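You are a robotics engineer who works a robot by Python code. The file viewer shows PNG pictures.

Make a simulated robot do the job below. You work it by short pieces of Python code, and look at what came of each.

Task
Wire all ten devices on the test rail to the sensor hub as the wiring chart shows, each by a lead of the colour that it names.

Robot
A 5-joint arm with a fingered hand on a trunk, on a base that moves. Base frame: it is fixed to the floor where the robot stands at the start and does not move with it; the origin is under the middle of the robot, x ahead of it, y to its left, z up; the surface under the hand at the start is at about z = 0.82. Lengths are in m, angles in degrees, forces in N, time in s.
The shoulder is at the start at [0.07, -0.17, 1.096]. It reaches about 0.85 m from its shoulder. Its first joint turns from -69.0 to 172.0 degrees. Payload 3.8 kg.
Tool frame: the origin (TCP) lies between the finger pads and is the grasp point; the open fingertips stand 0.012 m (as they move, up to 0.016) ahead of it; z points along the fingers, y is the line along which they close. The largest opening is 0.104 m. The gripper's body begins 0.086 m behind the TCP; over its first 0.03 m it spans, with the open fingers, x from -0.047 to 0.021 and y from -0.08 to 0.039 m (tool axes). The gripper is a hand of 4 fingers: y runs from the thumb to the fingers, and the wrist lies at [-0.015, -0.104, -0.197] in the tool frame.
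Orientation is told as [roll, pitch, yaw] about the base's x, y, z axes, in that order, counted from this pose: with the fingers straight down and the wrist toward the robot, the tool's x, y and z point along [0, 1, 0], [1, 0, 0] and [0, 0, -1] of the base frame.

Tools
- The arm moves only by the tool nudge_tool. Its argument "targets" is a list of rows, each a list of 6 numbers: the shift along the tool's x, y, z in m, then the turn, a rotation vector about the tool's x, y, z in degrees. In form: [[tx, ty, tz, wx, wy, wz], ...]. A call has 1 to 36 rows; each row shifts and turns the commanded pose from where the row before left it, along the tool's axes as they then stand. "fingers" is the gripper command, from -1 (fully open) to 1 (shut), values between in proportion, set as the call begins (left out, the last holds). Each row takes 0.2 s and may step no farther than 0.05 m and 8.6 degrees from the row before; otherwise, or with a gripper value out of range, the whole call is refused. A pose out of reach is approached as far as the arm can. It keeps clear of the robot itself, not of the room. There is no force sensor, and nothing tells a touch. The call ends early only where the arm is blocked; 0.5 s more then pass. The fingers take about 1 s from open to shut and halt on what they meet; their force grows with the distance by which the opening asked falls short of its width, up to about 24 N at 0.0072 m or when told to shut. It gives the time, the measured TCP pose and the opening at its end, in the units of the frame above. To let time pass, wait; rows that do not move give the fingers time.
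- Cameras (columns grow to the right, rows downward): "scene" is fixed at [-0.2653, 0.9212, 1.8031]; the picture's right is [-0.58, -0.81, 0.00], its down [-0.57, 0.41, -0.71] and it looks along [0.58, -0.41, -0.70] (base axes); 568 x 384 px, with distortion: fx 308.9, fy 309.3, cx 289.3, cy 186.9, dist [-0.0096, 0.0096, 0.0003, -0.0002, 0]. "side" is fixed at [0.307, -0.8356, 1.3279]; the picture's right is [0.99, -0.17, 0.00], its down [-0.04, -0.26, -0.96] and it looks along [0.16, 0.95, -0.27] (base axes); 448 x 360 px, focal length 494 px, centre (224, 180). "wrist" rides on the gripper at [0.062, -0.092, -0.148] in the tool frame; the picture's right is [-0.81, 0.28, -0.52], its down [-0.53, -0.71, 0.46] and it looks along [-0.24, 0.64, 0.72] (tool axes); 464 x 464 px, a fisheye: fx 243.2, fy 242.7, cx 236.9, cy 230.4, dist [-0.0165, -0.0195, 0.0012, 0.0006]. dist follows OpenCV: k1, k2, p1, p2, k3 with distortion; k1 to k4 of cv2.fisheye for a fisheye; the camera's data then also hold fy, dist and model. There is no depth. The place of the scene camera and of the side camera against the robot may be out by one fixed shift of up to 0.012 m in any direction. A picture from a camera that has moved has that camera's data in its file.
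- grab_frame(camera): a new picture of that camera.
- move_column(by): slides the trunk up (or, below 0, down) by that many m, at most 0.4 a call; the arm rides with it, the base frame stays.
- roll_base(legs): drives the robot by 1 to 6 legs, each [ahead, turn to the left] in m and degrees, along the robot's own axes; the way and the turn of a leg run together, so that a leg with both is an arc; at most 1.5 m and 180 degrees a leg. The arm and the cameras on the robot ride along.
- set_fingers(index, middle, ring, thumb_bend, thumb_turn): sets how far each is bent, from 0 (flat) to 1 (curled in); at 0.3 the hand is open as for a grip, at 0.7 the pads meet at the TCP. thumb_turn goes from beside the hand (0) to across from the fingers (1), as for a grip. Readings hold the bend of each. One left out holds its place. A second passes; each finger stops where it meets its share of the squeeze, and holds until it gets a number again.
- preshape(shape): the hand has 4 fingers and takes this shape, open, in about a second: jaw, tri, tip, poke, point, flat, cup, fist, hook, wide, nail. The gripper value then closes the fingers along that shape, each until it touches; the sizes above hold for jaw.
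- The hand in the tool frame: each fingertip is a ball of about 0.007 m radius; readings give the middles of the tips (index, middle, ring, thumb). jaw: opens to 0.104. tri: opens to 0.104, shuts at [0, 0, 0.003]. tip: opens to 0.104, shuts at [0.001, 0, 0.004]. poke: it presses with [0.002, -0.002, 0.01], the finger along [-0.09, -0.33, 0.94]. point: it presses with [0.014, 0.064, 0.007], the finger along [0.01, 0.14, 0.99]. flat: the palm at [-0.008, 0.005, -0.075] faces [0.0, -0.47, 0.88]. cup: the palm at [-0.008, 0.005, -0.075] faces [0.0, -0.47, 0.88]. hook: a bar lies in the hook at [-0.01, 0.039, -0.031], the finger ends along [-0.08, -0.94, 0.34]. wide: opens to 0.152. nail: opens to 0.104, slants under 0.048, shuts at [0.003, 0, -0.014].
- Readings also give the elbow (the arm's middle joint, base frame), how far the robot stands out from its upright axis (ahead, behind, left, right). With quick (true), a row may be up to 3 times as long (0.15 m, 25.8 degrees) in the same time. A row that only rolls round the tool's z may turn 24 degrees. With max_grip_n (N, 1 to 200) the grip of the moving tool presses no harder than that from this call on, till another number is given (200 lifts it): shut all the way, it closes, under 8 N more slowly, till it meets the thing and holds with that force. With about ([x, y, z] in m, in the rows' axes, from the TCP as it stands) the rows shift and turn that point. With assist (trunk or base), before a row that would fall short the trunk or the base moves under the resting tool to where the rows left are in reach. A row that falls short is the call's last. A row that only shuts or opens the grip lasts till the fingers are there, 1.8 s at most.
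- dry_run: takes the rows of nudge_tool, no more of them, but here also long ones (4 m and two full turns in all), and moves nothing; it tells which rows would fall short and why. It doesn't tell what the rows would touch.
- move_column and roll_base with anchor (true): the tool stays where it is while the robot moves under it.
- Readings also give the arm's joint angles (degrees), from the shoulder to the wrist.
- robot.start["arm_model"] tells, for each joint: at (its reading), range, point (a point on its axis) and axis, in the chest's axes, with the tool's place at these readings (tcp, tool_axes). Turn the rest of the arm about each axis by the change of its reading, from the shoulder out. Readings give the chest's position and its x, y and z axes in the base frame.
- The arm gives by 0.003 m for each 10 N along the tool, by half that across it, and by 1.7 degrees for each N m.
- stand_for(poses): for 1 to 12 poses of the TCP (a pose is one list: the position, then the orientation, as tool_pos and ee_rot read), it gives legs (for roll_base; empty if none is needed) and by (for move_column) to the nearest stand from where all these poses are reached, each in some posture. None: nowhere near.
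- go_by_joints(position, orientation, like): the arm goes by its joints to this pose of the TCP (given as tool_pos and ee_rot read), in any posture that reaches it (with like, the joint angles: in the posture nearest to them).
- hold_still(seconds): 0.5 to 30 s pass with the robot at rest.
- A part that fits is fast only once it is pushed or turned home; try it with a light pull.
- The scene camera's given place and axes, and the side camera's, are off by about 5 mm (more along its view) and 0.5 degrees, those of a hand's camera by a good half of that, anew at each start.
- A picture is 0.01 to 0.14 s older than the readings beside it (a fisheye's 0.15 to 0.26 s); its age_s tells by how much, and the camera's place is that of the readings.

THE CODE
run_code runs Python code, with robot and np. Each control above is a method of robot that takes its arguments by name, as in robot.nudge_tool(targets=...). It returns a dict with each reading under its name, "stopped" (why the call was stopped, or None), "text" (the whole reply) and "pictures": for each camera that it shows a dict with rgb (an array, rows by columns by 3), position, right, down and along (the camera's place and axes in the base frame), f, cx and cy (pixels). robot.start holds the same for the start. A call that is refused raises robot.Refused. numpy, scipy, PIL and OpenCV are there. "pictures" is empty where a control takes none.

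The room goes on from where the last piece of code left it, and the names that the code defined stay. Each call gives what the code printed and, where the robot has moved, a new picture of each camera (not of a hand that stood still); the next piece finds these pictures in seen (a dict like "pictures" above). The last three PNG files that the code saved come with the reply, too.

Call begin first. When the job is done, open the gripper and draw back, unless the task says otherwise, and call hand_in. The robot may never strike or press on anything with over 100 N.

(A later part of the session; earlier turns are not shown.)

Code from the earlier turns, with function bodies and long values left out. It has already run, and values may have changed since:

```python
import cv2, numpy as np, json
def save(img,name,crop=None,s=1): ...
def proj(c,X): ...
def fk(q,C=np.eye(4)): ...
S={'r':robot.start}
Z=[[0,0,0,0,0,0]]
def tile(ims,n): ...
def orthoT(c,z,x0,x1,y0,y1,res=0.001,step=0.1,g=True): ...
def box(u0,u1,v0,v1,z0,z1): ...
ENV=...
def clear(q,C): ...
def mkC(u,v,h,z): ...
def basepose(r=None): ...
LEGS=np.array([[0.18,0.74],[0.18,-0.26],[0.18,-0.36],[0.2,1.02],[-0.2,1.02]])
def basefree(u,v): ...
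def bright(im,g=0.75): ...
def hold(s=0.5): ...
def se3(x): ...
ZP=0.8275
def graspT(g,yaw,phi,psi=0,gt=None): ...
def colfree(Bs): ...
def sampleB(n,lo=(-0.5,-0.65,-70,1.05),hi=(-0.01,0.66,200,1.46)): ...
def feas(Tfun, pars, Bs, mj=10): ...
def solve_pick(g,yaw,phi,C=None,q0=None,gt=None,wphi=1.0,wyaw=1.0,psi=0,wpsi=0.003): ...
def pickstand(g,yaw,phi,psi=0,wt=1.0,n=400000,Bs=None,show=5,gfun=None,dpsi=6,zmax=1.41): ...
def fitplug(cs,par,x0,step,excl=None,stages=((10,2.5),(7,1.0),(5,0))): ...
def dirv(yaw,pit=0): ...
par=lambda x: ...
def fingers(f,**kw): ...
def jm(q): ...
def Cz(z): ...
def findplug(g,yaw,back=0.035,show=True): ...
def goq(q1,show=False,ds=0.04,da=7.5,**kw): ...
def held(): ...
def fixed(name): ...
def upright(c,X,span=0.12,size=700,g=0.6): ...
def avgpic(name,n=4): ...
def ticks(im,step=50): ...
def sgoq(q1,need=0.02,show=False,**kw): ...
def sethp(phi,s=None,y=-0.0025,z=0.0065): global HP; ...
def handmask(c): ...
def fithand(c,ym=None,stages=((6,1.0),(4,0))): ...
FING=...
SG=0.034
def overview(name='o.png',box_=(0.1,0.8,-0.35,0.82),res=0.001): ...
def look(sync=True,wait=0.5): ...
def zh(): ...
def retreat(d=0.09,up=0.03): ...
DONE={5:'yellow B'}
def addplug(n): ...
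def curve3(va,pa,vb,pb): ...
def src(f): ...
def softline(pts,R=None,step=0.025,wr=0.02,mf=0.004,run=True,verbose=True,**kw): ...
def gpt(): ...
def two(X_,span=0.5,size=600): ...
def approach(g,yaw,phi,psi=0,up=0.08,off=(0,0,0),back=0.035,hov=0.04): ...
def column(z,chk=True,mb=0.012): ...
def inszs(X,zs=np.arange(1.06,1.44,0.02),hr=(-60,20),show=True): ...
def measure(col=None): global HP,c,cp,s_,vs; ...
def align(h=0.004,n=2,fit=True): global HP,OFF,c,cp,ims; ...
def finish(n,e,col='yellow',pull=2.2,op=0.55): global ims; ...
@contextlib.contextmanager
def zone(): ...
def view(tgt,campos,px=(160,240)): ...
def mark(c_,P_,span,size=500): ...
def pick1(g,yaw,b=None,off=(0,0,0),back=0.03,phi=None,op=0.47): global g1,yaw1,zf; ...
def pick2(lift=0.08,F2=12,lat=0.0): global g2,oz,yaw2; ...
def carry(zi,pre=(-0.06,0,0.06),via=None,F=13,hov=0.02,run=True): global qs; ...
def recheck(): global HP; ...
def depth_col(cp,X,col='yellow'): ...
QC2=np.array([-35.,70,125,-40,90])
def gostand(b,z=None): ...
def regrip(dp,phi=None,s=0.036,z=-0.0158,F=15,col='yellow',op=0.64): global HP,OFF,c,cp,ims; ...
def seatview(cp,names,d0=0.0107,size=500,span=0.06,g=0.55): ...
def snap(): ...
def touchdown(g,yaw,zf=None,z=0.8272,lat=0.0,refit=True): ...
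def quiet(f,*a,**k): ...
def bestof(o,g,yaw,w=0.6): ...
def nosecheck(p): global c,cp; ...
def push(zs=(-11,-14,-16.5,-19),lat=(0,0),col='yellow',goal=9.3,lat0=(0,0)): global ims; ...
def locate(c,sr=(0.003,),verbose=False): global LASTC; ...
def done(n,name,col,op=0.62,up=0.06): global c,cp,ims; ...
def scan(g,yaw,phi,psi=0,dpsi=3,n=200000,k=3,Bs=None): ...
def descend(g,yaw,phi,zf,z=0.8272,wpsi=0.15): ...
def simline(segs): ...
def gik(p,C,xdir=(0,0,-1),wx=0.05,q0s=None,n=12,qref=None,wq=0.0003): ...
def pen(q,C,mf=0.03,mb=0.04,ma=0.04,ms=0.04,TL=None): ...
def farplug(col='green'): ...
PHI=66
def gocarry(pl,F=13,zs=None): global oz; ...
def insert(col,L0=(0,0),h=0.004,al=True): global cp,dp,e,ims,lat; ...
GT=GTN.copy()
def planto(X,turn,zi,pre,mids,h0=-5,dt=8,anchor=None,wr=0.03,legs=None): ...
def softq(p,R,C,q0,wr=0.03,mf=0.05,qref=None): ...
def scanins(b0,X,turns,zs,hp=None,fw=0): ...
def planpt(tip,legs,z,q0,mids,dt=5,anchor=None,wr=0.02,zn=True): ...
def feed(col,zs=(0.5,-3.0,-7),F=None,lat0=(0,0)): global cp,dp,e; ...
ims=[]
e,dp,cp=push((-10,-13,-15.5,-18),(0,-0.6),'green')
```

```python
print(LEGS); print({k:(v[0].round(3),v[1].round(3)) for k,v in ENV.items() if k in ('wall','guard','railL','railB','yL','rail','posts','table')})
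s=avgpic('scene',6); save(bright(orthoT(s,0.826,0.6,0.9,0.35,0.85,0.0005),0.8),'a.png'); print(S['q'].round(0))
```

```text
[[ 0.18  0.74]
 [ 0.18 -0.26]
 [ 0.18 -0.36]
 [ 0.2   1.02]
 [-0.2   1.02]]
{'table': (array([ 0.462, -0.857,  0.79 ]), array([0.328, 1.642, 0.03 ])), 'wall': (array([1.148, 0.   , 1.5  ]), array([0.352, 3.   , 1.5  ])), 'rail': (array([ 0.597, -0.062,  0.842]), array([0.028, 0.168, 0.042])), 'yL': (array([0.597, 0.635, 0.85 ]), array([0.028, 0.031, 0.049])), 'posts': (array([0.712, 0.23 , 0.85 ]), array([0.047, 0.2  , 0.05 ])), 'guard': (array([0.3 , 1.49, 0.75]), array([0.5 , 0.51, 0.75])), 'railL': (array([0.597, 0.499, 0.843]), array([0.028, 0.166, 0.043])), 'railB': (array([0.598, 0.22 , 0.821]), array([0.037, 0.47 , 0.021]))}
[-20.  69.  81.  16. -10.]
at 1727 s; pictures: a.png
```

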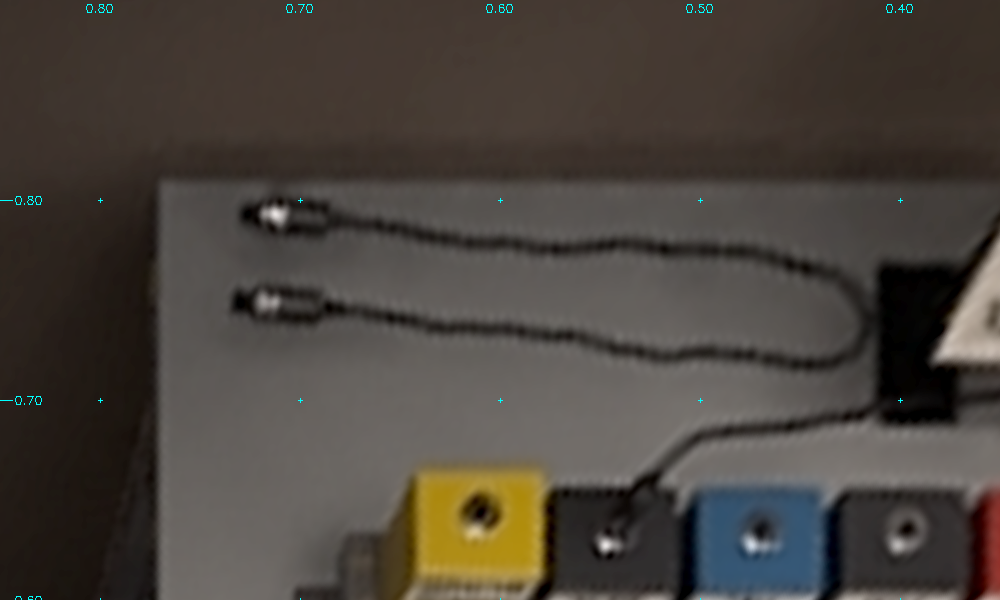

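```python
g=np.array([0.749,0.700,ZP]); yaw=88
Bs=sampleB(600000,lo=(-0.3,0.1,0,1.05),hi=(-0.01,0.66,130,1.42))
with zone(): o=pickstand(g,yaw,PHI,0,wt=0.2,Bs=Bs,show=8,dpsi=10)
for r in o[:4]:
    cl=clear(r[5:10],mkC(*r[:4])); print({k:(round(float(v[0]),3),v[1]) if k!='s' else round(float(v),3) for k,v in cl.items()},basefree(r[0],r[1]),colfree(r[None,:4]))
```

```text
[]
at 1727 s; pictures: none, as the robot has not moved
```

```python
Bs=sampleB(300000,lo=(-0.2,0.0,-20,1.0),hi=(-0.01,0.66,150,1.42))
for phi in (40,50,66,80,92,110):
    ps,q=feas(lambda s:graspT(g,yaw,phi,s),np.linspace(-40,40,17),Bs,mj=5); m=~np.isnan(ps)
    print(phi,m.sum(),np.percentile(ps[m],[0,10,50,90,100]).round(0) if m.any() else '')
    if m.any():
        k=np.where(m)[0][np.argsort(np.abs(ps[m]))[:3]]
        for j in k:
            cl=clear(q[j],mkC(*Bs[j])); print('   ',Bs[j].round(2),ps[j].round(1),q[j].round(0),{k_:(round(float(v[0]),3),v[1]) if k_!='s' else round(float(v),3) for k_,v in cl.items()})
```

```text
40 5829 [-40. -35. -24. -11.  11.]
    [-0.04  0.39 79.83  1.13] -0.0 [-32.  83.  68.  -9. 166.] {'f': (-0.009, 'table'), 'b': (-0.012, 'plugHOME'), 'a': (-0.015, 'plugHOME'), 's': 0.282}
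    [-0.07  0.4  87.21  1.18] -0.0 [-26.  72.  45.   6. 157.] {'f': (-0.009, 'table'), 'b': (-0.012, 'plugHOME'), 'a': (-0.022, 'plugHOME'), 's': 0.271}
    [-0.05  0.33 95.01  1.2 ] 0.0 [-22.  68.  39.   4. 156.] {'f': (-0.009, 'table'), 'b': (-0.011, 'plugHOME'), 'a': (-0.021, 'plugHOME'), 's': 0.264}
50 8714 [-40. -35. -24. -14.   5.]
    [-0.04  0.42 89.31  1.22] 0.2 [-37.  73.  52.  -2. 160.] {'f': (-0.008, 'wall'), 'b': (-0.006, 'plugHOME'), 'a': (-0.009, 'plugHOME'), 's': 0.272}
    [-0.07  0.45 89.39  1.22] 0.2 [-36.  72.  43.   7. 158.] {'f': (-0.008, 'wall'), 'b': (-0.006, 'plugHOME'), 'a': (-0.009, 'plugHOME'), 's': 0.27}
    [-0.08  0.44 89.88  1.18] 0.3 [-41.  78.  43.   8. 166.] {'f': (-0.008, 'wall'), 'b': (-0.005, 'plugHOME'), 'a': (-0.009, 'plugHOME'), 's': 0.278}
66 9730 [-40. -35. -24. -12.   5.]
    [-0.02  0.31 54.34  1.11] 0.0 [ 58.  20.  39. -57.  51.] {'f': (-0.008, 'wall'), 'b': (0.011, 'wall'), 'a': (-0.004, 'plugHOME'), 's': 0.194}
    [-0.02  0.42 35.98  1.15] -0.0 [ 56.   7.  41. -54.  42.] {'f': (-0.008, 'wall'), 'b': (0.012, 'wall'), 'a': (0.001, 'plugHOME'), 's': 0.167}
    [-0.02  0.37 44.75  1.07] -0.0 [ 59.  13.  50. -67.  46.] {'f': (-0.008, 'wall'), 'b': (0.011, 'wall'), 'a': (-0.017, 'plugHOME'), 's': 0.184}
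80 6999 [-40. -36. -26. -10.  15.]
    [-0.07  0.43 53.78  1.  ] -0.0 [ 65.  30.  48. -80.  36.] {'f': (-0.008, 'wall'), 'b': (0.011, 'wall'), 'a': (0.004, 'plugHOME'), 's': 0.22}
    [-0.02  0.3  72.33  1.2 ] -0.0 [ 50.  37.  31. -55.  54.] {'f': (-0.008, 'wall'), 'b': (0.011, 'wall'), 'a': (0.033, 'plugHOME'), 's': 0.215}
    [-0.05  0.41 56.73  1.17] 0.1 [ 52.  28.  39. -60.  44.] {'f': (-0.008, 'wall'), 'b': (0.011, 'wall'), 'a': (0.028, 'plugHOME'), 's': 0.2}
92 3879 [-40. -37. -27. -11.  10.]
    [-0.05  0.42 66.84  1.04] 0.0 [ 55.  43.  54. -87.  37.] {'f': (-0.009, 'wall'), 'b': (0.01, 'wall'), 'a': (0.016, 'plugHOME'), 's': 0.232}
    [-0.02  0.42 64.16  1.15] -0.1 [ 42.  37.  57. -79.  45.] {'f': (-0.009, 'wall'), 'b': (0.01, 'wall'), 'a': (0.024, 'plugHOME'), 's': 0.205}
    [-0.02  0.39 72.03  1.23] -0.4 [ 39.  40.  41. -64.  52.] {'f': (-0.009, 'wall'), 'b': (0.011, 'wall'), 'a': (0.051, 'plugHOME'), 's': 0.208}
110 890 [-40. -38. -29. -15.   4.]
    [-0.01  0.4  81.05  1.15] -0.1 [ 35.  52.  49. -86.  45.] {'f': (-0.009, 'wall'), 'b': (0.01, 'wall'), 'a': (0.048, 'yL'), 's': 0.234}
    [-0.06  0.38 94.57  1.01] -0.2 [ 52.  71.  31. -84.  31.] {'f': (-0.009, 'wall'), 'b': (0.009, 'wall'), 'a': (0.036, 'yL'), 's': 0.273}
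    [-0.01  0.42 78.57  1.19] 0.5 [ 32.  49.  49. -82.  46.] {'f': (-0.009, 'wall'), 'b': (0.009, 'wall'), 'a': (0.058, 'plugHOME'), 's': 0.225}
at 1727 s; pictures: none, as the robot has not moved
```

```python
ENV['wall']=box(0.81,1.5,-3,3,0,3); ENV['table']=box(0.134,0.81,-2.5,0.785,0.76,0.82); print(ENV['table'])
Bs=sampleB(400000,lo=(-0.12,0.2,40,1.1),hi=(-0.01,0.5,110,1.42)); res=[]
for phi in (86,92,98):
    ps,q=feas(lambda s:graspT(g,yaw,phi,s),np.linspace(-5,3,5),Bs,mj=9); k=np.where(~np.isnan(ps))[0]
    for j in k[:400]:
        cl=clear(q[j],mkC(*Bs[j])); res.append(np.r_[Bs[j],ps[j],q[j],phi,cl['a'][0],cl['b'][0],cl['f'][0],jm(q[j][None])[0],basefree(Bs[j,0],Bs[j,1])])
res=np.array(res); sc=-np.minimum(res[:,11],0.07)*300+np.abs(res[:,4])*0.7-np.minimum(res[:,14],20)*0.3-np.minimum(res[:,15],0.03)*100
np.set_printoptions(linewidth=200); print(res[np.argsort(sc)[:10]].round(3)); print(FING.round(3))
```

```text
(array([ 0.472 , -0.8575,  0.79  ]), array([0.338 , 1.6425, 0.03  ]), array([[1., 0., 0.],
       [0., 1., 0.],
       [0., 0., 1.]]))
[[ -0.027   0.413  75.182   1.255   0.165  37.065  43.276  34.222 -61.496  50.561  98.      0.073   0.025  -0.      9.955   0.017]
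 [ -0.033   0.399  75.64    1.224   0.889  41.118  44.302  33.897 -64.758  47.894  98.      0.069   0.024  -0.001   9.728   0.023]
 [ -0.053   0.426  72.853   1.197  -0.103  42.82   44.911  36.133 -66.137  44.454  98.      0.066   0.025  -0.     11.293   0.021]
 [ -0.019   0.408  75.72    1.264   0.28   35.794  42.883  34.744 -61.449  51.926  98.      0.073   0.025  -0.     10.321   0.009]
 [ -0.036   0.409  74.324   1.215  -0.57   38.871  44.315  39.236 -66.917  48.378  98.      0.062   0.026  -0.     13.465   0.025]
 [ -0.03    0.405  76.372   1.241  -1.716  35.271  44.746  37.782 -63.392  52.162  98.      0.067   0.027   0.     12.447   0.02 ]
 [ -0.032   0.412  73.436   1.219   0.12   38.694  43.34   40.081 -67.568  48.16   98.      0.062   0.025  -0.     14.057   0.02 ]
 [ -0.016   0.405  75.245   1.259   0.745  36.153  42.432  36.249 -63.207  51.482  98.      0.071   0.024  -0.     11.374   0.006]
 [ -0.059   0.417  74.382   1.18   -1.234  43.454  46.743  36.304 -66.813  44.459  98.      0.063   0.027   0.     11.413   0.032]
 [ -0.022   0.424  72.557   1.249   0.35   35.427  41.772  40.64  -65.379  50.11   98.      0.066   0.025  -0.     14.448   0.005]]
[[ 0.003 -0.016 -0.016  0.007]
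 [ 0.003 -0.023 -0.016  0.007]
 [ 0.002 -0.03  -0.017  0.008]
 [ 0.002 -0.037 -0.018  0.008]
 [ 0.001 -0.04  -0.031  0.009]
 [ 0.001 -0.044 -0.043  0.01 ]
 [ 0.    -0.047 -0.056  0.011]
 [ 0.    -0.041 -0.069  0.012]
 [ 0.    -0.036 -0.082  0.013]
 [ 0.    -0.03  -0.095  0.014]
 [ 0.003  0.014 -0.014  0.007]
 [ 0.003  0.02  -0.016  0.007]
 [ 0.003  0.026 -0.017  0.008]
 [ 0.003  0.032 -0.019  0.008]
 [ 0.003  0.037 -0.026  0.008]
 [ 0.004  0.041 -0.033  0.008]
 [ 0.004  0.046 -0.04   0.008]
 [ 0.004  0.04  -0.054  0.009]
 [ 0.005  0.034 -0.068  0.009]
 [ 0.005  0.028 -0.082  0.01 ]
 [-0.009 -0.004 -0.05   0.007]
 [-0.009 -0.005 -0.042  0.008]
 [-0.009 -0.005 -0.034  0.008]
 [-0.01   0.01  -0.034  0.008]
 [-0.01   0.024 -0.034  0.008]
 [-0.011  0.026 -0.058  0.009]
 [-0.012  0.028 -0.082  0.01 ]
 [-0.025 -0.007 -0.055  0.007]
 [-0.026 -0.008 -0.046  0.008]
 [-0.026 -0.008 -0.038  0.008]
 [-0.026  0.008 -0.038  0.008]
 [-0.027  0.023 -0.037  0.008]
 [-0.028  0.025 -0.06   0.009]
 [-0.03   0.027 -0.083  0.01 ]]
at 1727 s; pictures: none, as the robot has not moved
```

```python
b=np.array([-0.036,0.409,74.3,1.215,0,39,44,39,-67,48]); PH=96
with zone(): gostand(np.r_[b[:5],QC2])
fingers(0.47)
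q,T,e,cs=solve_pick(g-0.02*dirv(yaw),yaw,PH,C=Cz(1.215),q0=b[5:10]); print(q.round(0),e.round(1),basepose())
```

```text
legs [[0.0, -58.978], [0.145, 0.0], [0.0, 98.759]] clear 0.107 free 0.026 end [-0.0372  0.4083 74.3   ]
t 1739.9 stop None tcp [0.4165 0.721  1.0885] open 0.0175 q [-34.8  69.6 124.6 -39.5  89.5] chest [-0.0364  0.4083  1.46  ] hd 74.40
open 0.0267 tips [[0.0017, 0.0209, -0.013], [-0.0089, -0.0042, -0.0467]] [0.0015, -0.0217, -0.015]
[ 25.  47.  54. -67.  58.] [-8.5  0.2 -0.1] [-0.0364  0.4084 74.3438  1.46  ]
at 1741 s; pictures: scene, wrist, side
```

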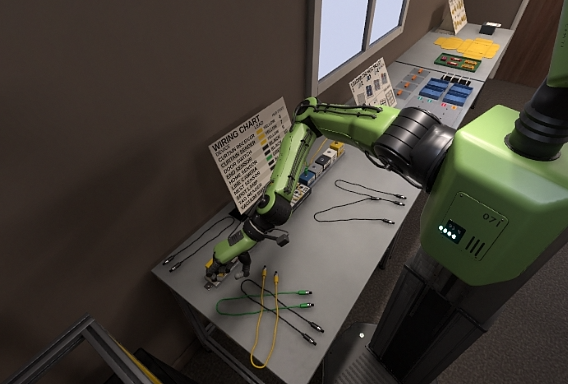

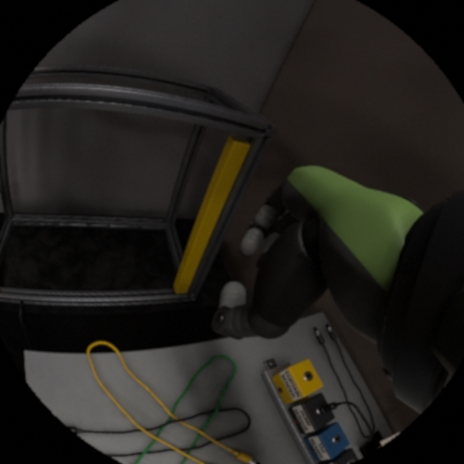

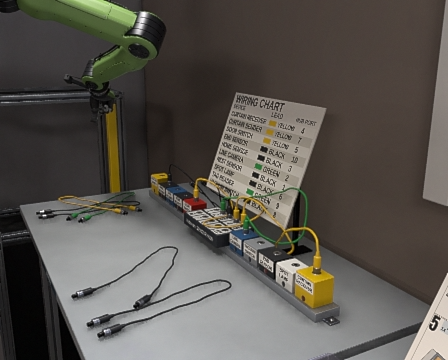

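```python
with zone(): sgoq(q,0.03)
print(clear(S['q'],S['C'])); print(clear(S['q'],Cz(1.265)))
column(1.33,False); column(1.265,False)
g1,yaw1=findplug(g,yaw)
for z in (1.18,1.2,1.215,1.23,1.25):
    q,T,e,cs=solve_pick(g1,yaw1,PH,C=Cz(z),q0=S['q']); cl=clear(q,Cz(z)); print(z,q.round(0),e.round(1),{k_:(round(float(v[0]),3),v[1]) if k_!='s' else round(float(v),3) for k_,v in cl.items()})
```

```text
{'f': (np.float64(0.011274807223720325), 'wall'), 'b': (np.float64(0.03652959540115487), 'wall'), 'a': (np.float64(0.143305677314372), 'wall'), 's': np.float64(0.21489953233345954)}
{'f': (np.float64(0.011274807223720325), 'wall'), 'b': (np.float64(0.03652959540115487), 'wall'), 'a': (np.float64(0.07844393054284368), 'plugHOME'), 's': np.float64(0.21489953233345954)}
plug [ 0.7452  0.6984 84.9562] rms 3.7
1.18 [ 33.  47.  53. -75.  55.] [-5.1  0.1 -0.1] {'f': (-0.001, 'table'), 'b': (0.035, 'wall'), 'a': (0.044, 'plugHOME'), 's': 0.219}
1.2 [ 34.  45.  48. -71.  55.] [-3.5  0.1 -0.1] {'f': (0.0, 'table'), 'b': (0.033, 'wall'), 'a': (0.051, 'plugHOME'), 's': 0.218}
1.215 [ 36.  45.  43. -69.  54.] [-2.   0.1 -0. ] {'f': (0.0, 'table'), 'b': (0.031, 'wall'), 'a': (0.058, 'plugHOME'), 's': 0.217}
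1.23 [ 39.  44.  37. -65.  52.] [-0.1  0.  -0. ] {'f': (-0.0, 'table'), 'b': (0.029, 'wall'), 'a': (0.067, 'plugHOME'), 's': 0.217}
1.25 [ 44.  43.  25. -59.  50.] [ 2.7 -0.7  0.4] {'f': (-0.001, 'table'), 'b': (0.025, 'wall'), 'a': (0.078, 'yL'), 's': 0.221}
at 1749 s; pictures: scene, wrist, side, p.png
```

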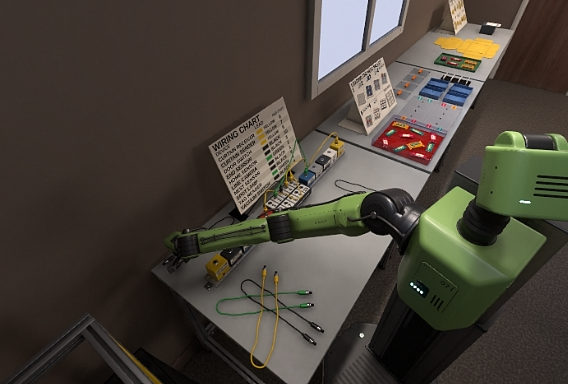

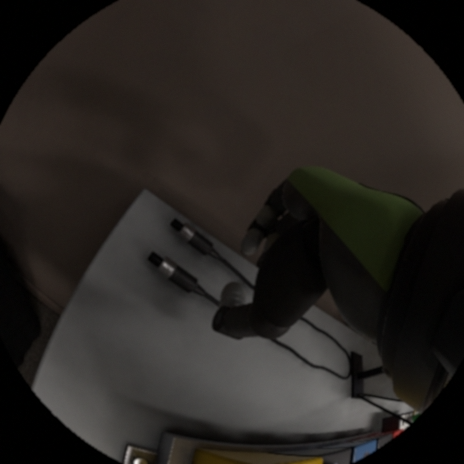

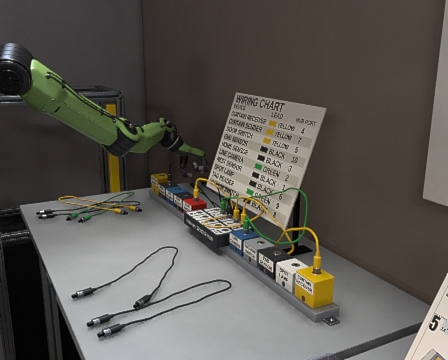

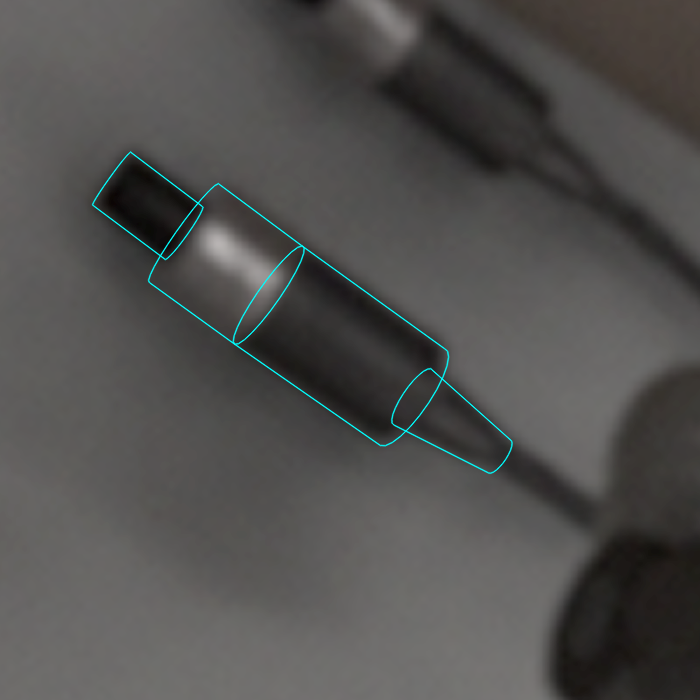

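```python
zf=1.228
q,T,e,cs=solve_pick(g1,yaw1,PH,C=Cz(zf),q0=S['q']); goq(q); column(zf+0.018,False); c=look()
x,e_=fitplug([c],par,[g1[0],g1[1],yaw1],[0.0004,0.0004,1.5],handmask(c),stages=((4,0),)); print('refit',((x[:2]-g1[:2])*1000).round(1),round(x[2]-yaw1,1),e_)
if np.linalg.norm(x[:2]-g1[:2])<0.003: g1=np.array([x[0],x[1],ZP])*0.7+0.3*g1; yaw1=(yaw1+x[2])/2
descend(g1,yaw1,PH,zf)
fingers(1.0,max_grip_n=5); hold(0.5); column(S['C'][2,3]+0.02,False); robot.nudge_tool(targets=Z,fingers=1.0,max_grip_n=12)
sethp(PH,SG+0.002,-0.001,-0.015); c=look(); HP,im=fithand(c); print(held(),S['r']['opening']); save(im,'a.png')
```

```text
refit [-0.3 -0.8] 0.5 3.717568159348362
e [-0.4  0.2 -0.1]
stopped None tips [0.8281 0.8286] lag [-1.4  0.2  1.6]
open 0.012 tips [[0.0036, 0.0126, -0.0136], [-0.0088, -0.0037, -0.0488]] [0.0027, -0.0152, -0.0152]
hand fit tip [ 0.0367 -0.0021 -0.0178] phi 95.8 skew 0.0 pinch at s=0.0359 y=-0.0021 z=-0.0141 rms 3.7 tips z -0.0144 -0.0152 sep 0.0234
True 0.0088
at 1758 s; pictures: scene, wrist, side, a.png
```

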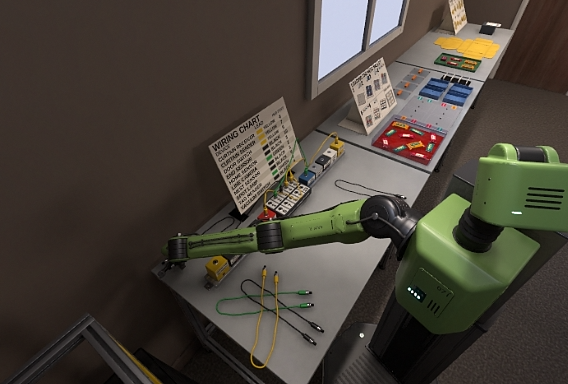

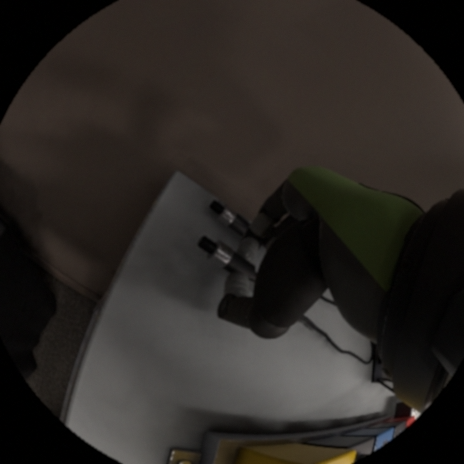

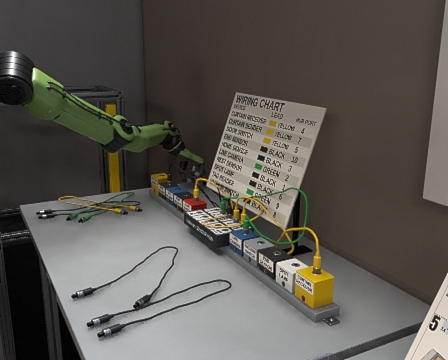

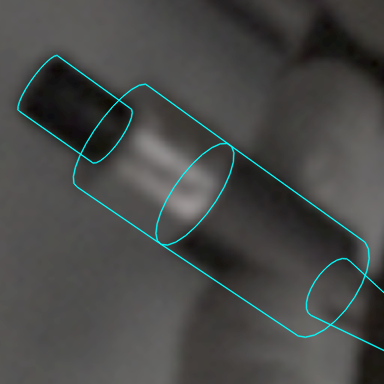

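```python
column(1.484,False); print(gpt(),held())
R0=S['Tc'][:3,:3].copy()
qs=simline([([[0.72,0.66,1.25]],None),([[0.70,0.64,1.45]],None),([[0.68,0.64,1.66]],None)])
for q in qs[::4]: T=fk(q,S['C']); print(q.round(0),(T@np.r_[GT,1])[:3].round(2),'d',(T[:3,:3]@HP['d']).round(2),'z',T[:3,2].round(2))
save(two(np.array([0.72,0.6,0.98]),0.6,600),'a.png')
```

```text
[0.7443 0.6976 1.084 ] True
softline end [ 22.  57.  83. -96.  57.] [0.721 0.661 1.25 ] x [ 0.12  0.97 -0.22] z [ 0.26 -0.24 -0.93] clear 0.032 self 0.218 f 0.043
softline end [ 10.  82. 108. -98.  55.] [0.703 0.643 1.45 ] x [ 0.04  0.91 -0.4 ] z [ 0.72 -0.3  -0.63] clear 0.081 self 0.246 f 0.080
softline end [ 61.  67. 105. -95.   6.] [0.68 0.64 1.66] x [-0.16  0.92 -0.36] z [ 0.8  -0.09 -0.59] clear 0.135 self 0.269 f 0.107
max dq 8.0 min f 0.013813245545101223
[ 37.  45.  44. -72.  53.] [0.74 0.69 1.1 ] d [ 0.1   0.99 -0.04] z [-0.01 -0.14 -0.99]
[ 34.  49.  60. -89.  52.] [0.73 0.68 1.18] d [ 0.15  0.98 -0.11] z [ 0.02 -0.22 -0.98]
[ 22.  57.  83. -96.  57.] [0.72 0.66 1.25] d [ 0.09  0.99 -0.12] z [ 0.26 -0.24 -0.93]
[ 13.  67.  97. -96.  62.] [0.71 0.65 1.32] d [ 0.01  0.99 -0.14] z [ 0.5  -0.22 -0.84]
[  7.  78. 105. -97.  63.] [0.71 0.65 1.39] d [-0.03  0.97 -0.22] z [ 0.66 -0.25 -0.71]
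[  8.  87. 109. -96.  52.] [0.7  0.64 1.47] d [-0.05  0.9  -0.44] z [ 0.77 -0.34 -0.55]
[ 21.  85. 110. -96.  42.] [0.69 0.64 1.55] d [-0.07  0.92 -0.39] z [ 0.8  -0.28 -0.53]
[ 48.  73. 108. -95.  18.] [0.68 0.64 1.62] d [-0.18  0.94 -0.31] z [ 0.8  -0.15 -0.58]
at 1763 s; pictures: scene, wrist, side, a.png
```

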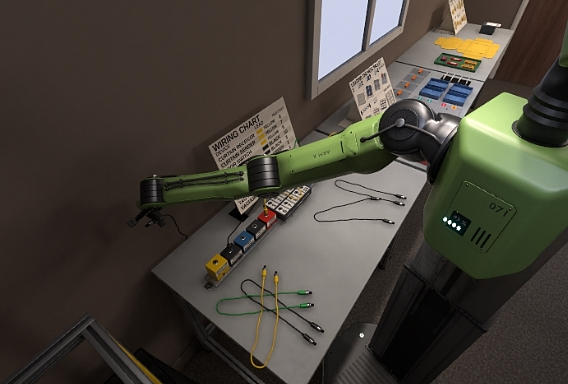

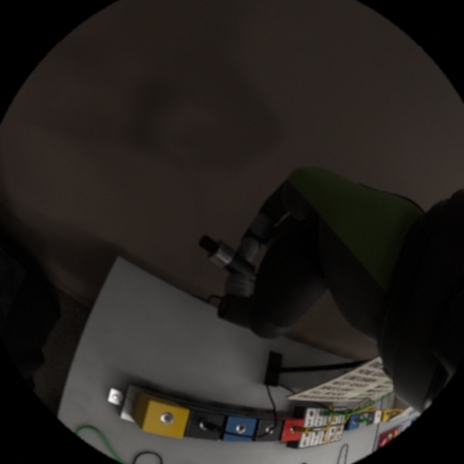

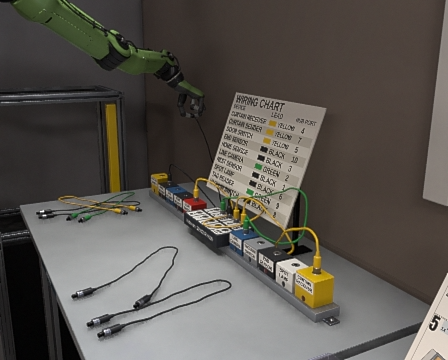

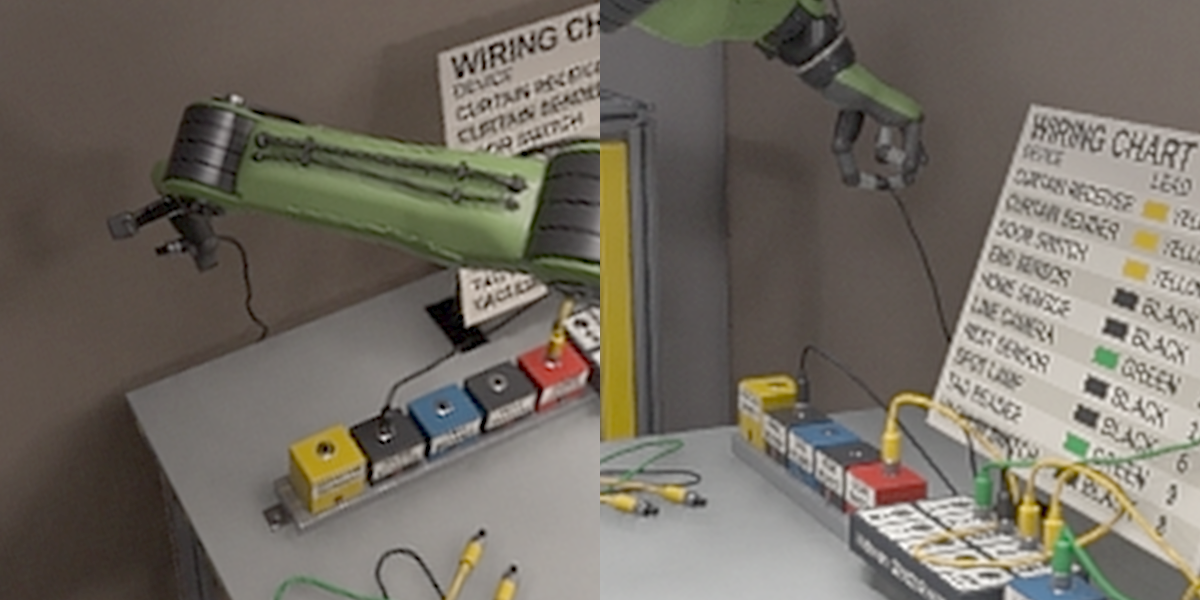

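```python
c=look(); v=upright(c,np.array([0.85,0.95,0.3]),1.3,700,0.4); s=avgpic('scene',4); v2=upright(s,np.array([0.85,0.85,0.3]),1.5,700,0.4)
for vv in (v,v2):
    for u,col in ((0.81,(255,0,0)),(0.85,(0,255,0)),(0.89,(0,128,255))):
        for t in np.arange(0.8,1.25,0.05): cv2.circle(vv['rgb'],tuple(int(x) for x in proj(vv,np.array([u,t,0.0]))),1,col,-1)
save(np.hstack([ticks(v['rgb']),ticks(v2['rgb'])]),'a.png')
```

```text
at 1766 s; pictures: scene, wrist, side, a.png
```

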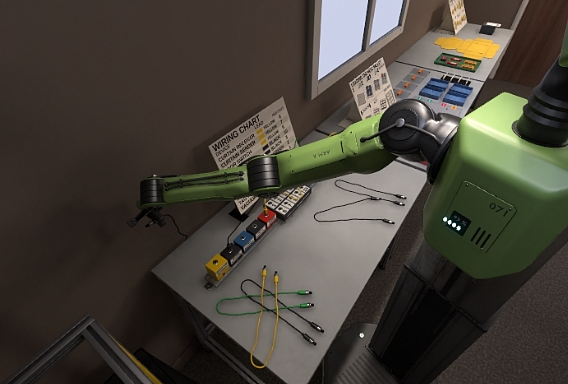

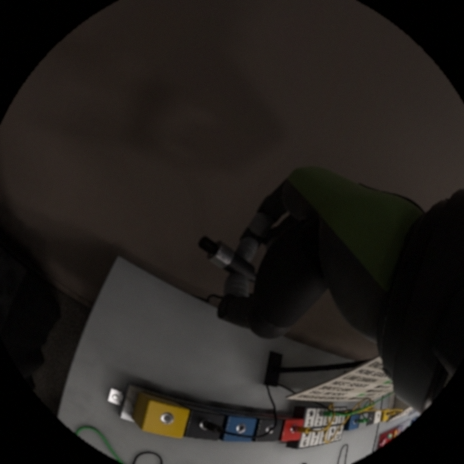

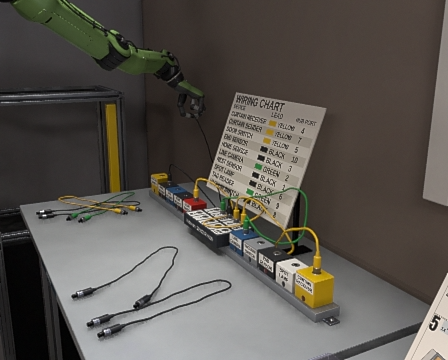

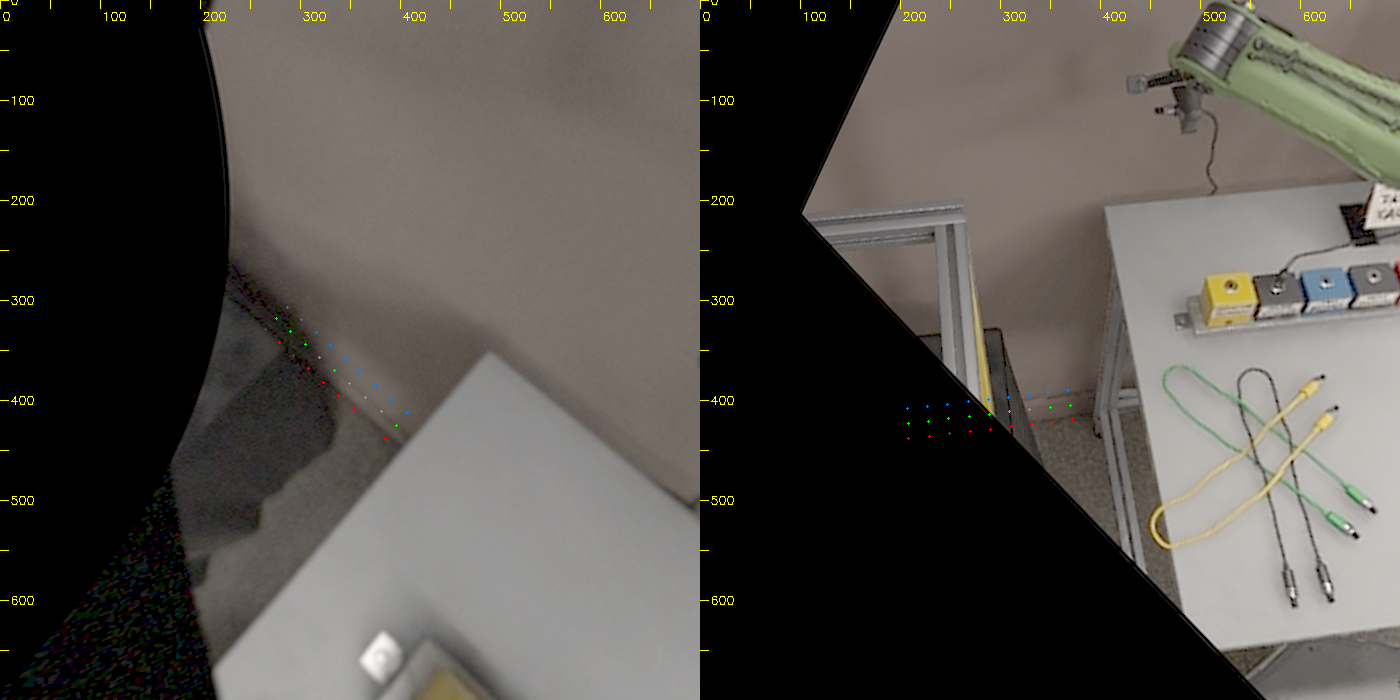

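```python
ENV['wall']=box(0.825,1.5,-3,3,0,3)
robot.nudge_tool(targets=Z,fingers=1.0,max_grip_n=14)
c=look(); HP,_=fithand(c); h0=dict(HP); crops=[]
def liftsteps(pts):
    global HP
    for p in pts:
        softline([p],verbose=False); c=look(False); hp=quiet(fithand,c)[0]; dt=np.linalg.norm(hp['tip']-h0['tip'])*1000; HP=hp
        print(np.round(p,3),'tip shift %.1f'%dt,S['r']['opening'],S['r']['fingertips'][0],S['r']['fingertips'][3])
        crops.append(upright(fixed('scene'),np.array([0.79,0.6,0.98]),0.6,380,0.6)['rgb'])
        if dt>3.0: softline([np.array(p)-[0,0,0.025]],verbose=False); print('SNAG?'); return False
    return True
ok=liftsteps([[0.75,0.68,1.12],[0.755,0.665,1.16],[0.755,0.655,1.19],[0.755,0.65,1.21],[0.755,0.645,1.23],[0.755,0.64,1.25],[0.755,0.64,1.27],[0.755,0.64,1.29]])
save(tile(crops,4),'a.png')
```

```text
hand fit tip [ 0.0285 -0.0025 -0.0054] phi 58.8 skew 0.0 pinch at s=0.0321 y=-0.0025 z=-0.0221 rms 4.6 tips z -0.0149 -0.0148 sep 0.0232
[0.75 0.68 1.12] tip shift 8.3 0.0082 [0.004, 0.0099, -0.0136] [0.0058, -0.014, -0.0138]
SNAG?
at 1769 s; pictures: scene, wrist, side, a.png
```

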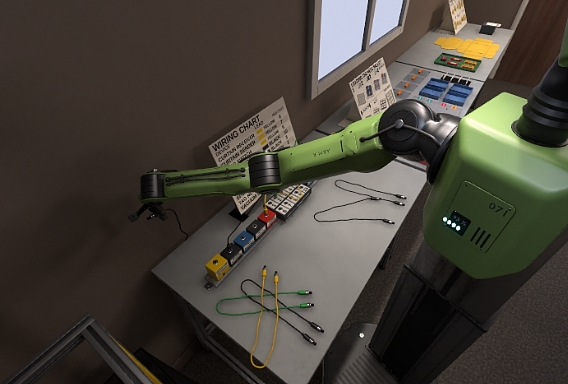

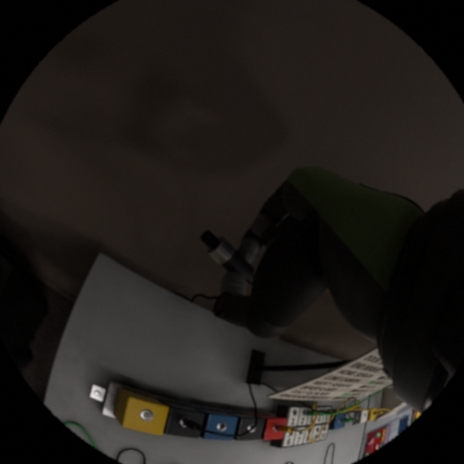

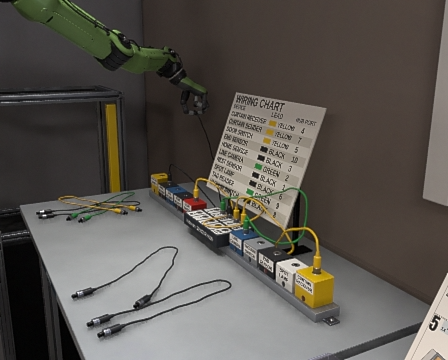

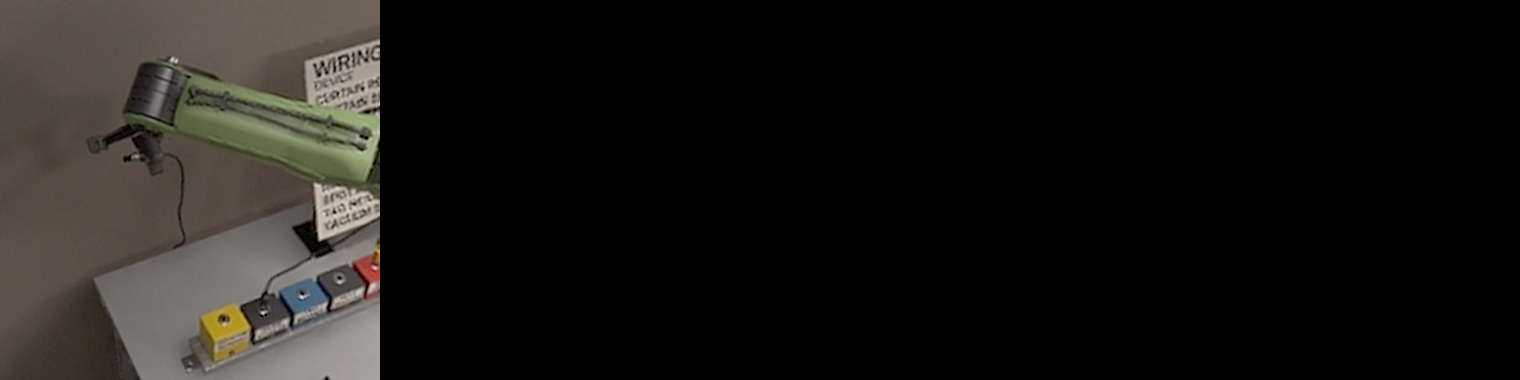

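```python
c=look(); c['rgb']=avgpic('wrist',6)['rgb']; c2=dict(c); c2['rgb']=np.clip(c['rgb'].astype(float)*2.2,0,255).astype(np.uint8); ims=[]
for ph in (100,112):
    sethp(ph,SG+0.002,-0.002,-0.014); hp,im=fithand(c2); ims.append(im)
s=avgpic('scene',4); ims.append(upright(s,np.array([0.79,0.62,0.95]),0.4,384,0.6)['rgb']); ims.append(upright(c2,np.array([0.81,0.6,0.85]),0.3,384,0.7)['rgb'])
save(np.hstack(ims),'a.png'); print(S['r']['fingertips'],S['r']['opening'],gpt())
```

```text
hand fit tip [ 0.0367 -0.0022 -0.0226] phi 102.8 skew 0.0 pinch at s=0.0366 y=-0.0022 z=-0.0145 rms 5.8 tips z -0.0136 -0.0148 sep 0.0242
hand fit tip [ 0.0367 -0.0022 -0.0226] phi 102.6 skew 0.0 pinch at s=0.0366 y=-0.0022 z=-0.0146 rms 5.8 tips z -0.0136 -0.0148 sep 0.0242
[[0.004, 0.0099, -0.0136], [-0.008, -0.0015, -0.0593], [-0.0253, -0.0053, -0.0655], [0.003, -0.0143, -0.0148]] 0.008 [0.7501 0.68   1.0955]
at 1771 s; pictures: scene, wrist, side, a.png
```

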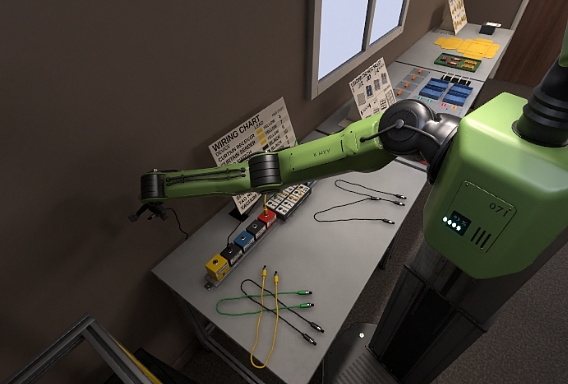

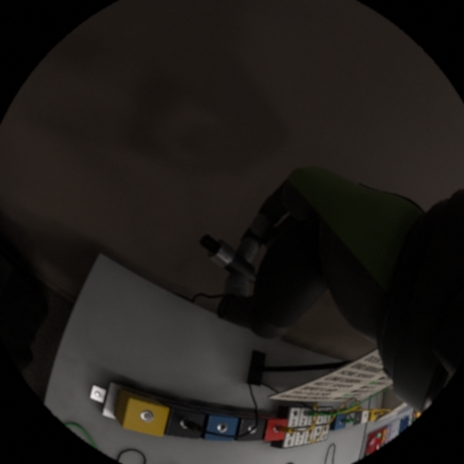

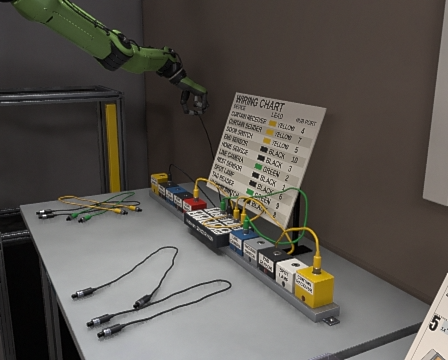

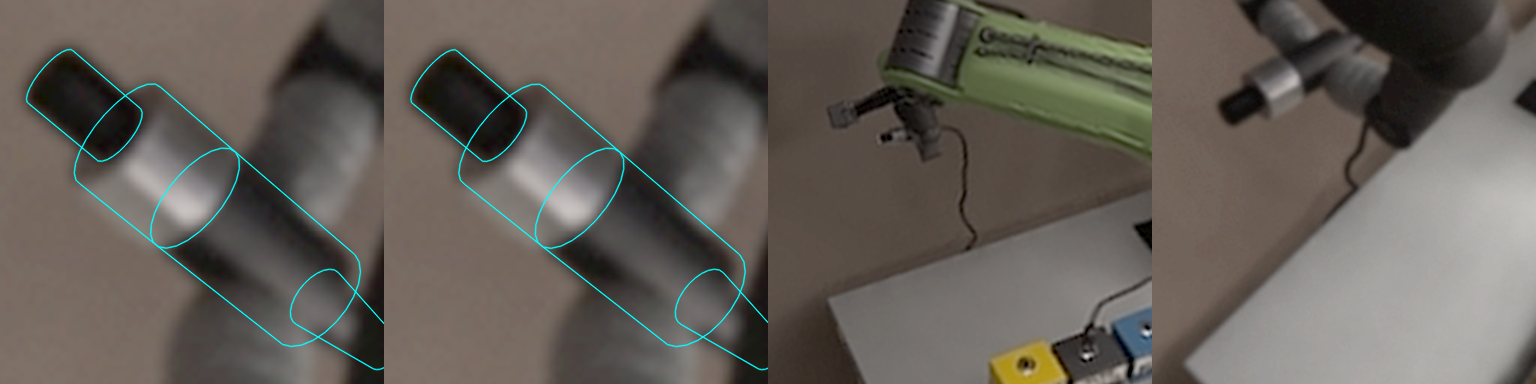

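```python
HP=hp
def brightlook(sync=False,k=None):
    c=look(sync); m=np.percentile(c['rgb'][215:300,170:250],90); k=k or float(np.clip(130/m,1,3)); c2=dict(c); c2['rgb']=np.clip(c['rgb'].astype(float)*k,0,255).astype(np.uint8); return c2
def liftsteps(pts,lim=5):
    global HP
    for p in pts:
        softline([p],verbose=False); hp=quiet(fithand,brightlook())[0]; ph0=np.degrees(np.arctan2(HP['d'][0],HP['d'][2])); ph=np.degrees(np.arctan2(hp['d'][0],hp['d'][2])); HP=hp
        print(np.round(p,3),'phi %.1f'%ph,hp['tip'].round(4),S['r']['opening'],S['r']['fingertips'][0],S['r']['fingertips'][3])
        crops.append(upright(fixed('scene'),np.array([0.79,0.63,1.0]),0.6,380,0.6)['rgb'])
        if abs(ph-ph0)>lim: softline([np.array(p)-[0,0,0.02]],verbose=False); print('SNAG?'); return False
    return True
crops=[]
ok=liftsteps([[0.755,0.68,1.125],[0.755,0.68,1.15],[0.755,0.68,1.175],[0.755,0.68,1.2],[0.755,0.68,1.22],[0.755,0.68,1.24],[0.755,0.68,1.26],[0.755,0.68,1.28]])
save(tile(crops,4),'a.png')
```

```text
[0.755 0.68  1.125] phi 101.1 [ 0.0361 -0.0022 -0.0213] 0.008 [0.004, 0.0099, -0.0136] [0.003, -0.0143, -0.0148]
[0.755 0.68  1.15 ] phi 101.6 [ 0.0361 -0.0022 -0.0214] 0.008 [0.004, 0.0099, -0.0136] [0.003, -0.0143, -0.0148]
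[0.755 0.68  1.175] phi 101.7 [ 0.0361 -0.0022 -0.0215] 0.008 [0.004, 0.0099, -0.0136] [0.003, -0.0143, -0.0148]
[0.755 0.68  1.2  ] phi 101.9 [ 0.0362 -0.0022 -0.0216] 0.008 [0.004, 0.0099, -0.0136] [0.003, -0.0143, -0.0148]
[0.755 0.68  1.22 ] phi 102.0 [ 0.0362 -0.0022 -0.0216] 0.0079 [0.004, 0.0099, -0.0136] [0.003, -0.0143, -0.0148]
[0.755 0.68  1.24 ] phi 102.0 [ 0.0361 -0.0022 -0.0217] 0.0079 [0.004, 0.0099, -0.0136] [0.003, -0.0143, -0.0148]
[0.755 0.68  1.26 ] phi 101.9 [ 0.0361 -0.0022 -0.0217] 0.008 [0.004, 0.0099, -0.0136] [0.003, -0.0143, -0.0148]
[0.755 0.68  1.28 ] phi 103.2 [ 0.0366 -0.0022 -0.0228] 0.0081 [0.004, 0.0099, -0.0136] [0.003, -0.0143, -0.0148]
at 1783 s; pictures: scene, wrist, side, a.png
```

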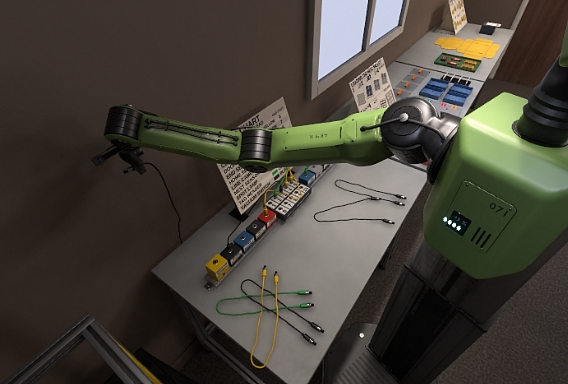

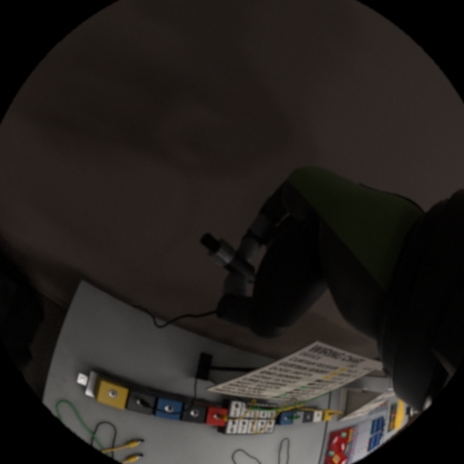

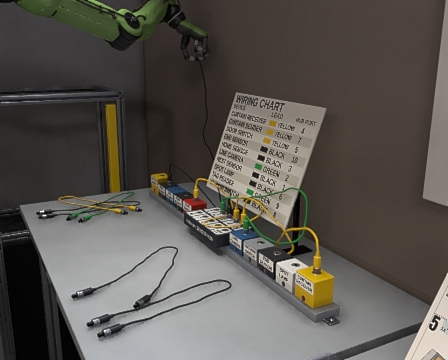

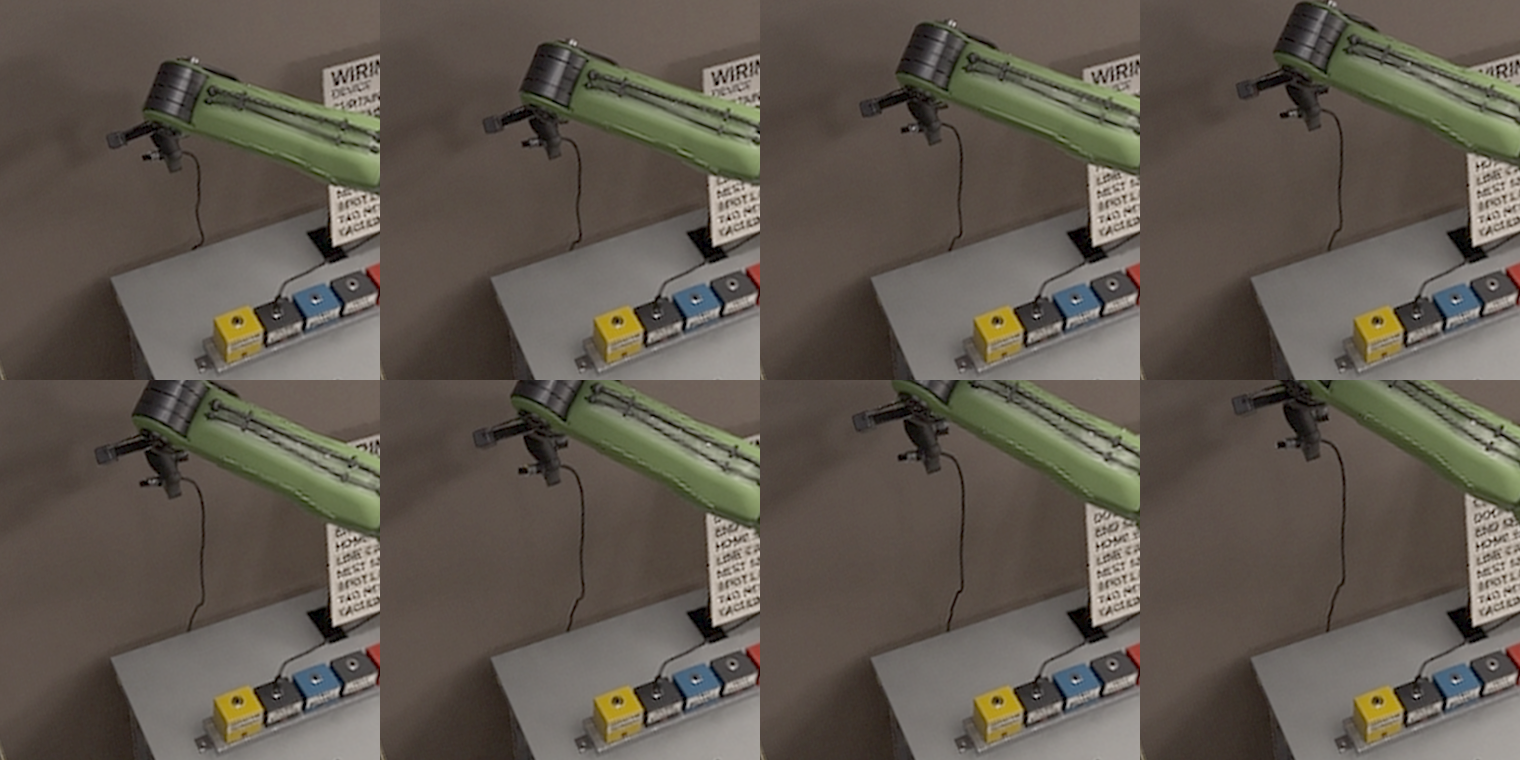

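```python
crops=[]
ok=liftsteps([[0.76,0.68,z] for z in (1.292,1.304,1.316,1.328,1.34,1.355,1.37,1.39)],lim=4)
save(tile(crops,4),'a.png'); print(S['q'].round(0),clear(S['q'],S['C']))
```

```text
[0.76  0.68  1.292] phi 103.3 [ 0.0366 -0.0022 -0.0228] 0.0081 [0.004, 0.0099, -0.0136] [0.003, -0.0143, -0.0148]
[0.76  0.68  1.304] phi 103.5 [ 0.0366 -0.0022 -0.0229] 0.0081 [0.004, 0.0099, -0.0136] [0.003, -0.0143, -0.0148]
[0.76  0.68  1.316] phi 101.9 [ 0.0362 -0.0022 -0.0219] 0.0081 [0.004, 0.0099, -0.0136] [0.003, -0.0143, -0.0148]
[0.76  0.68  1.328] phi 101.7 [ 0.0361 -0.0022 -0.0219] 0.0081 [0.004, 0.0099, -0.0136] [0.003, -0.0143, -0.0148]
[0.76 0.68 1.34] phi 102.0 [ 0.0361 -0.0022 -0.022 ] 0.0081 [0.004, 0.0099, -0.0136] [0.003, -0.0143, -0.0148]
[0.76  0.68  1.355] phi 103.5 [ 0.0357 -0.0022 -0.0229] 0.0081 [0.004, 0.0099, -0.0136] [0.003, -0.0143, -0.0148]
[0.76 0.68 1.37] phi 68.7 [ 0.0384 -0.0018 -0.0228] 0.008 [0.004, 0.0099, -0.0136] [0.0033, -0.0135, -0.014]
SNAG?
[ 44.  57.  72. -94.  38.] {'f': (np.float64(0.017417057780734775), 'wall'), 'b': (np.float64(0.04616623968506407), 'wall'), 'a': (np.float64(0.16007844062706972), 'wall'), 's': np.float64(0.25017454879851153)}
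at 1794 s; pictures: scene, wrist, side, a.png
```

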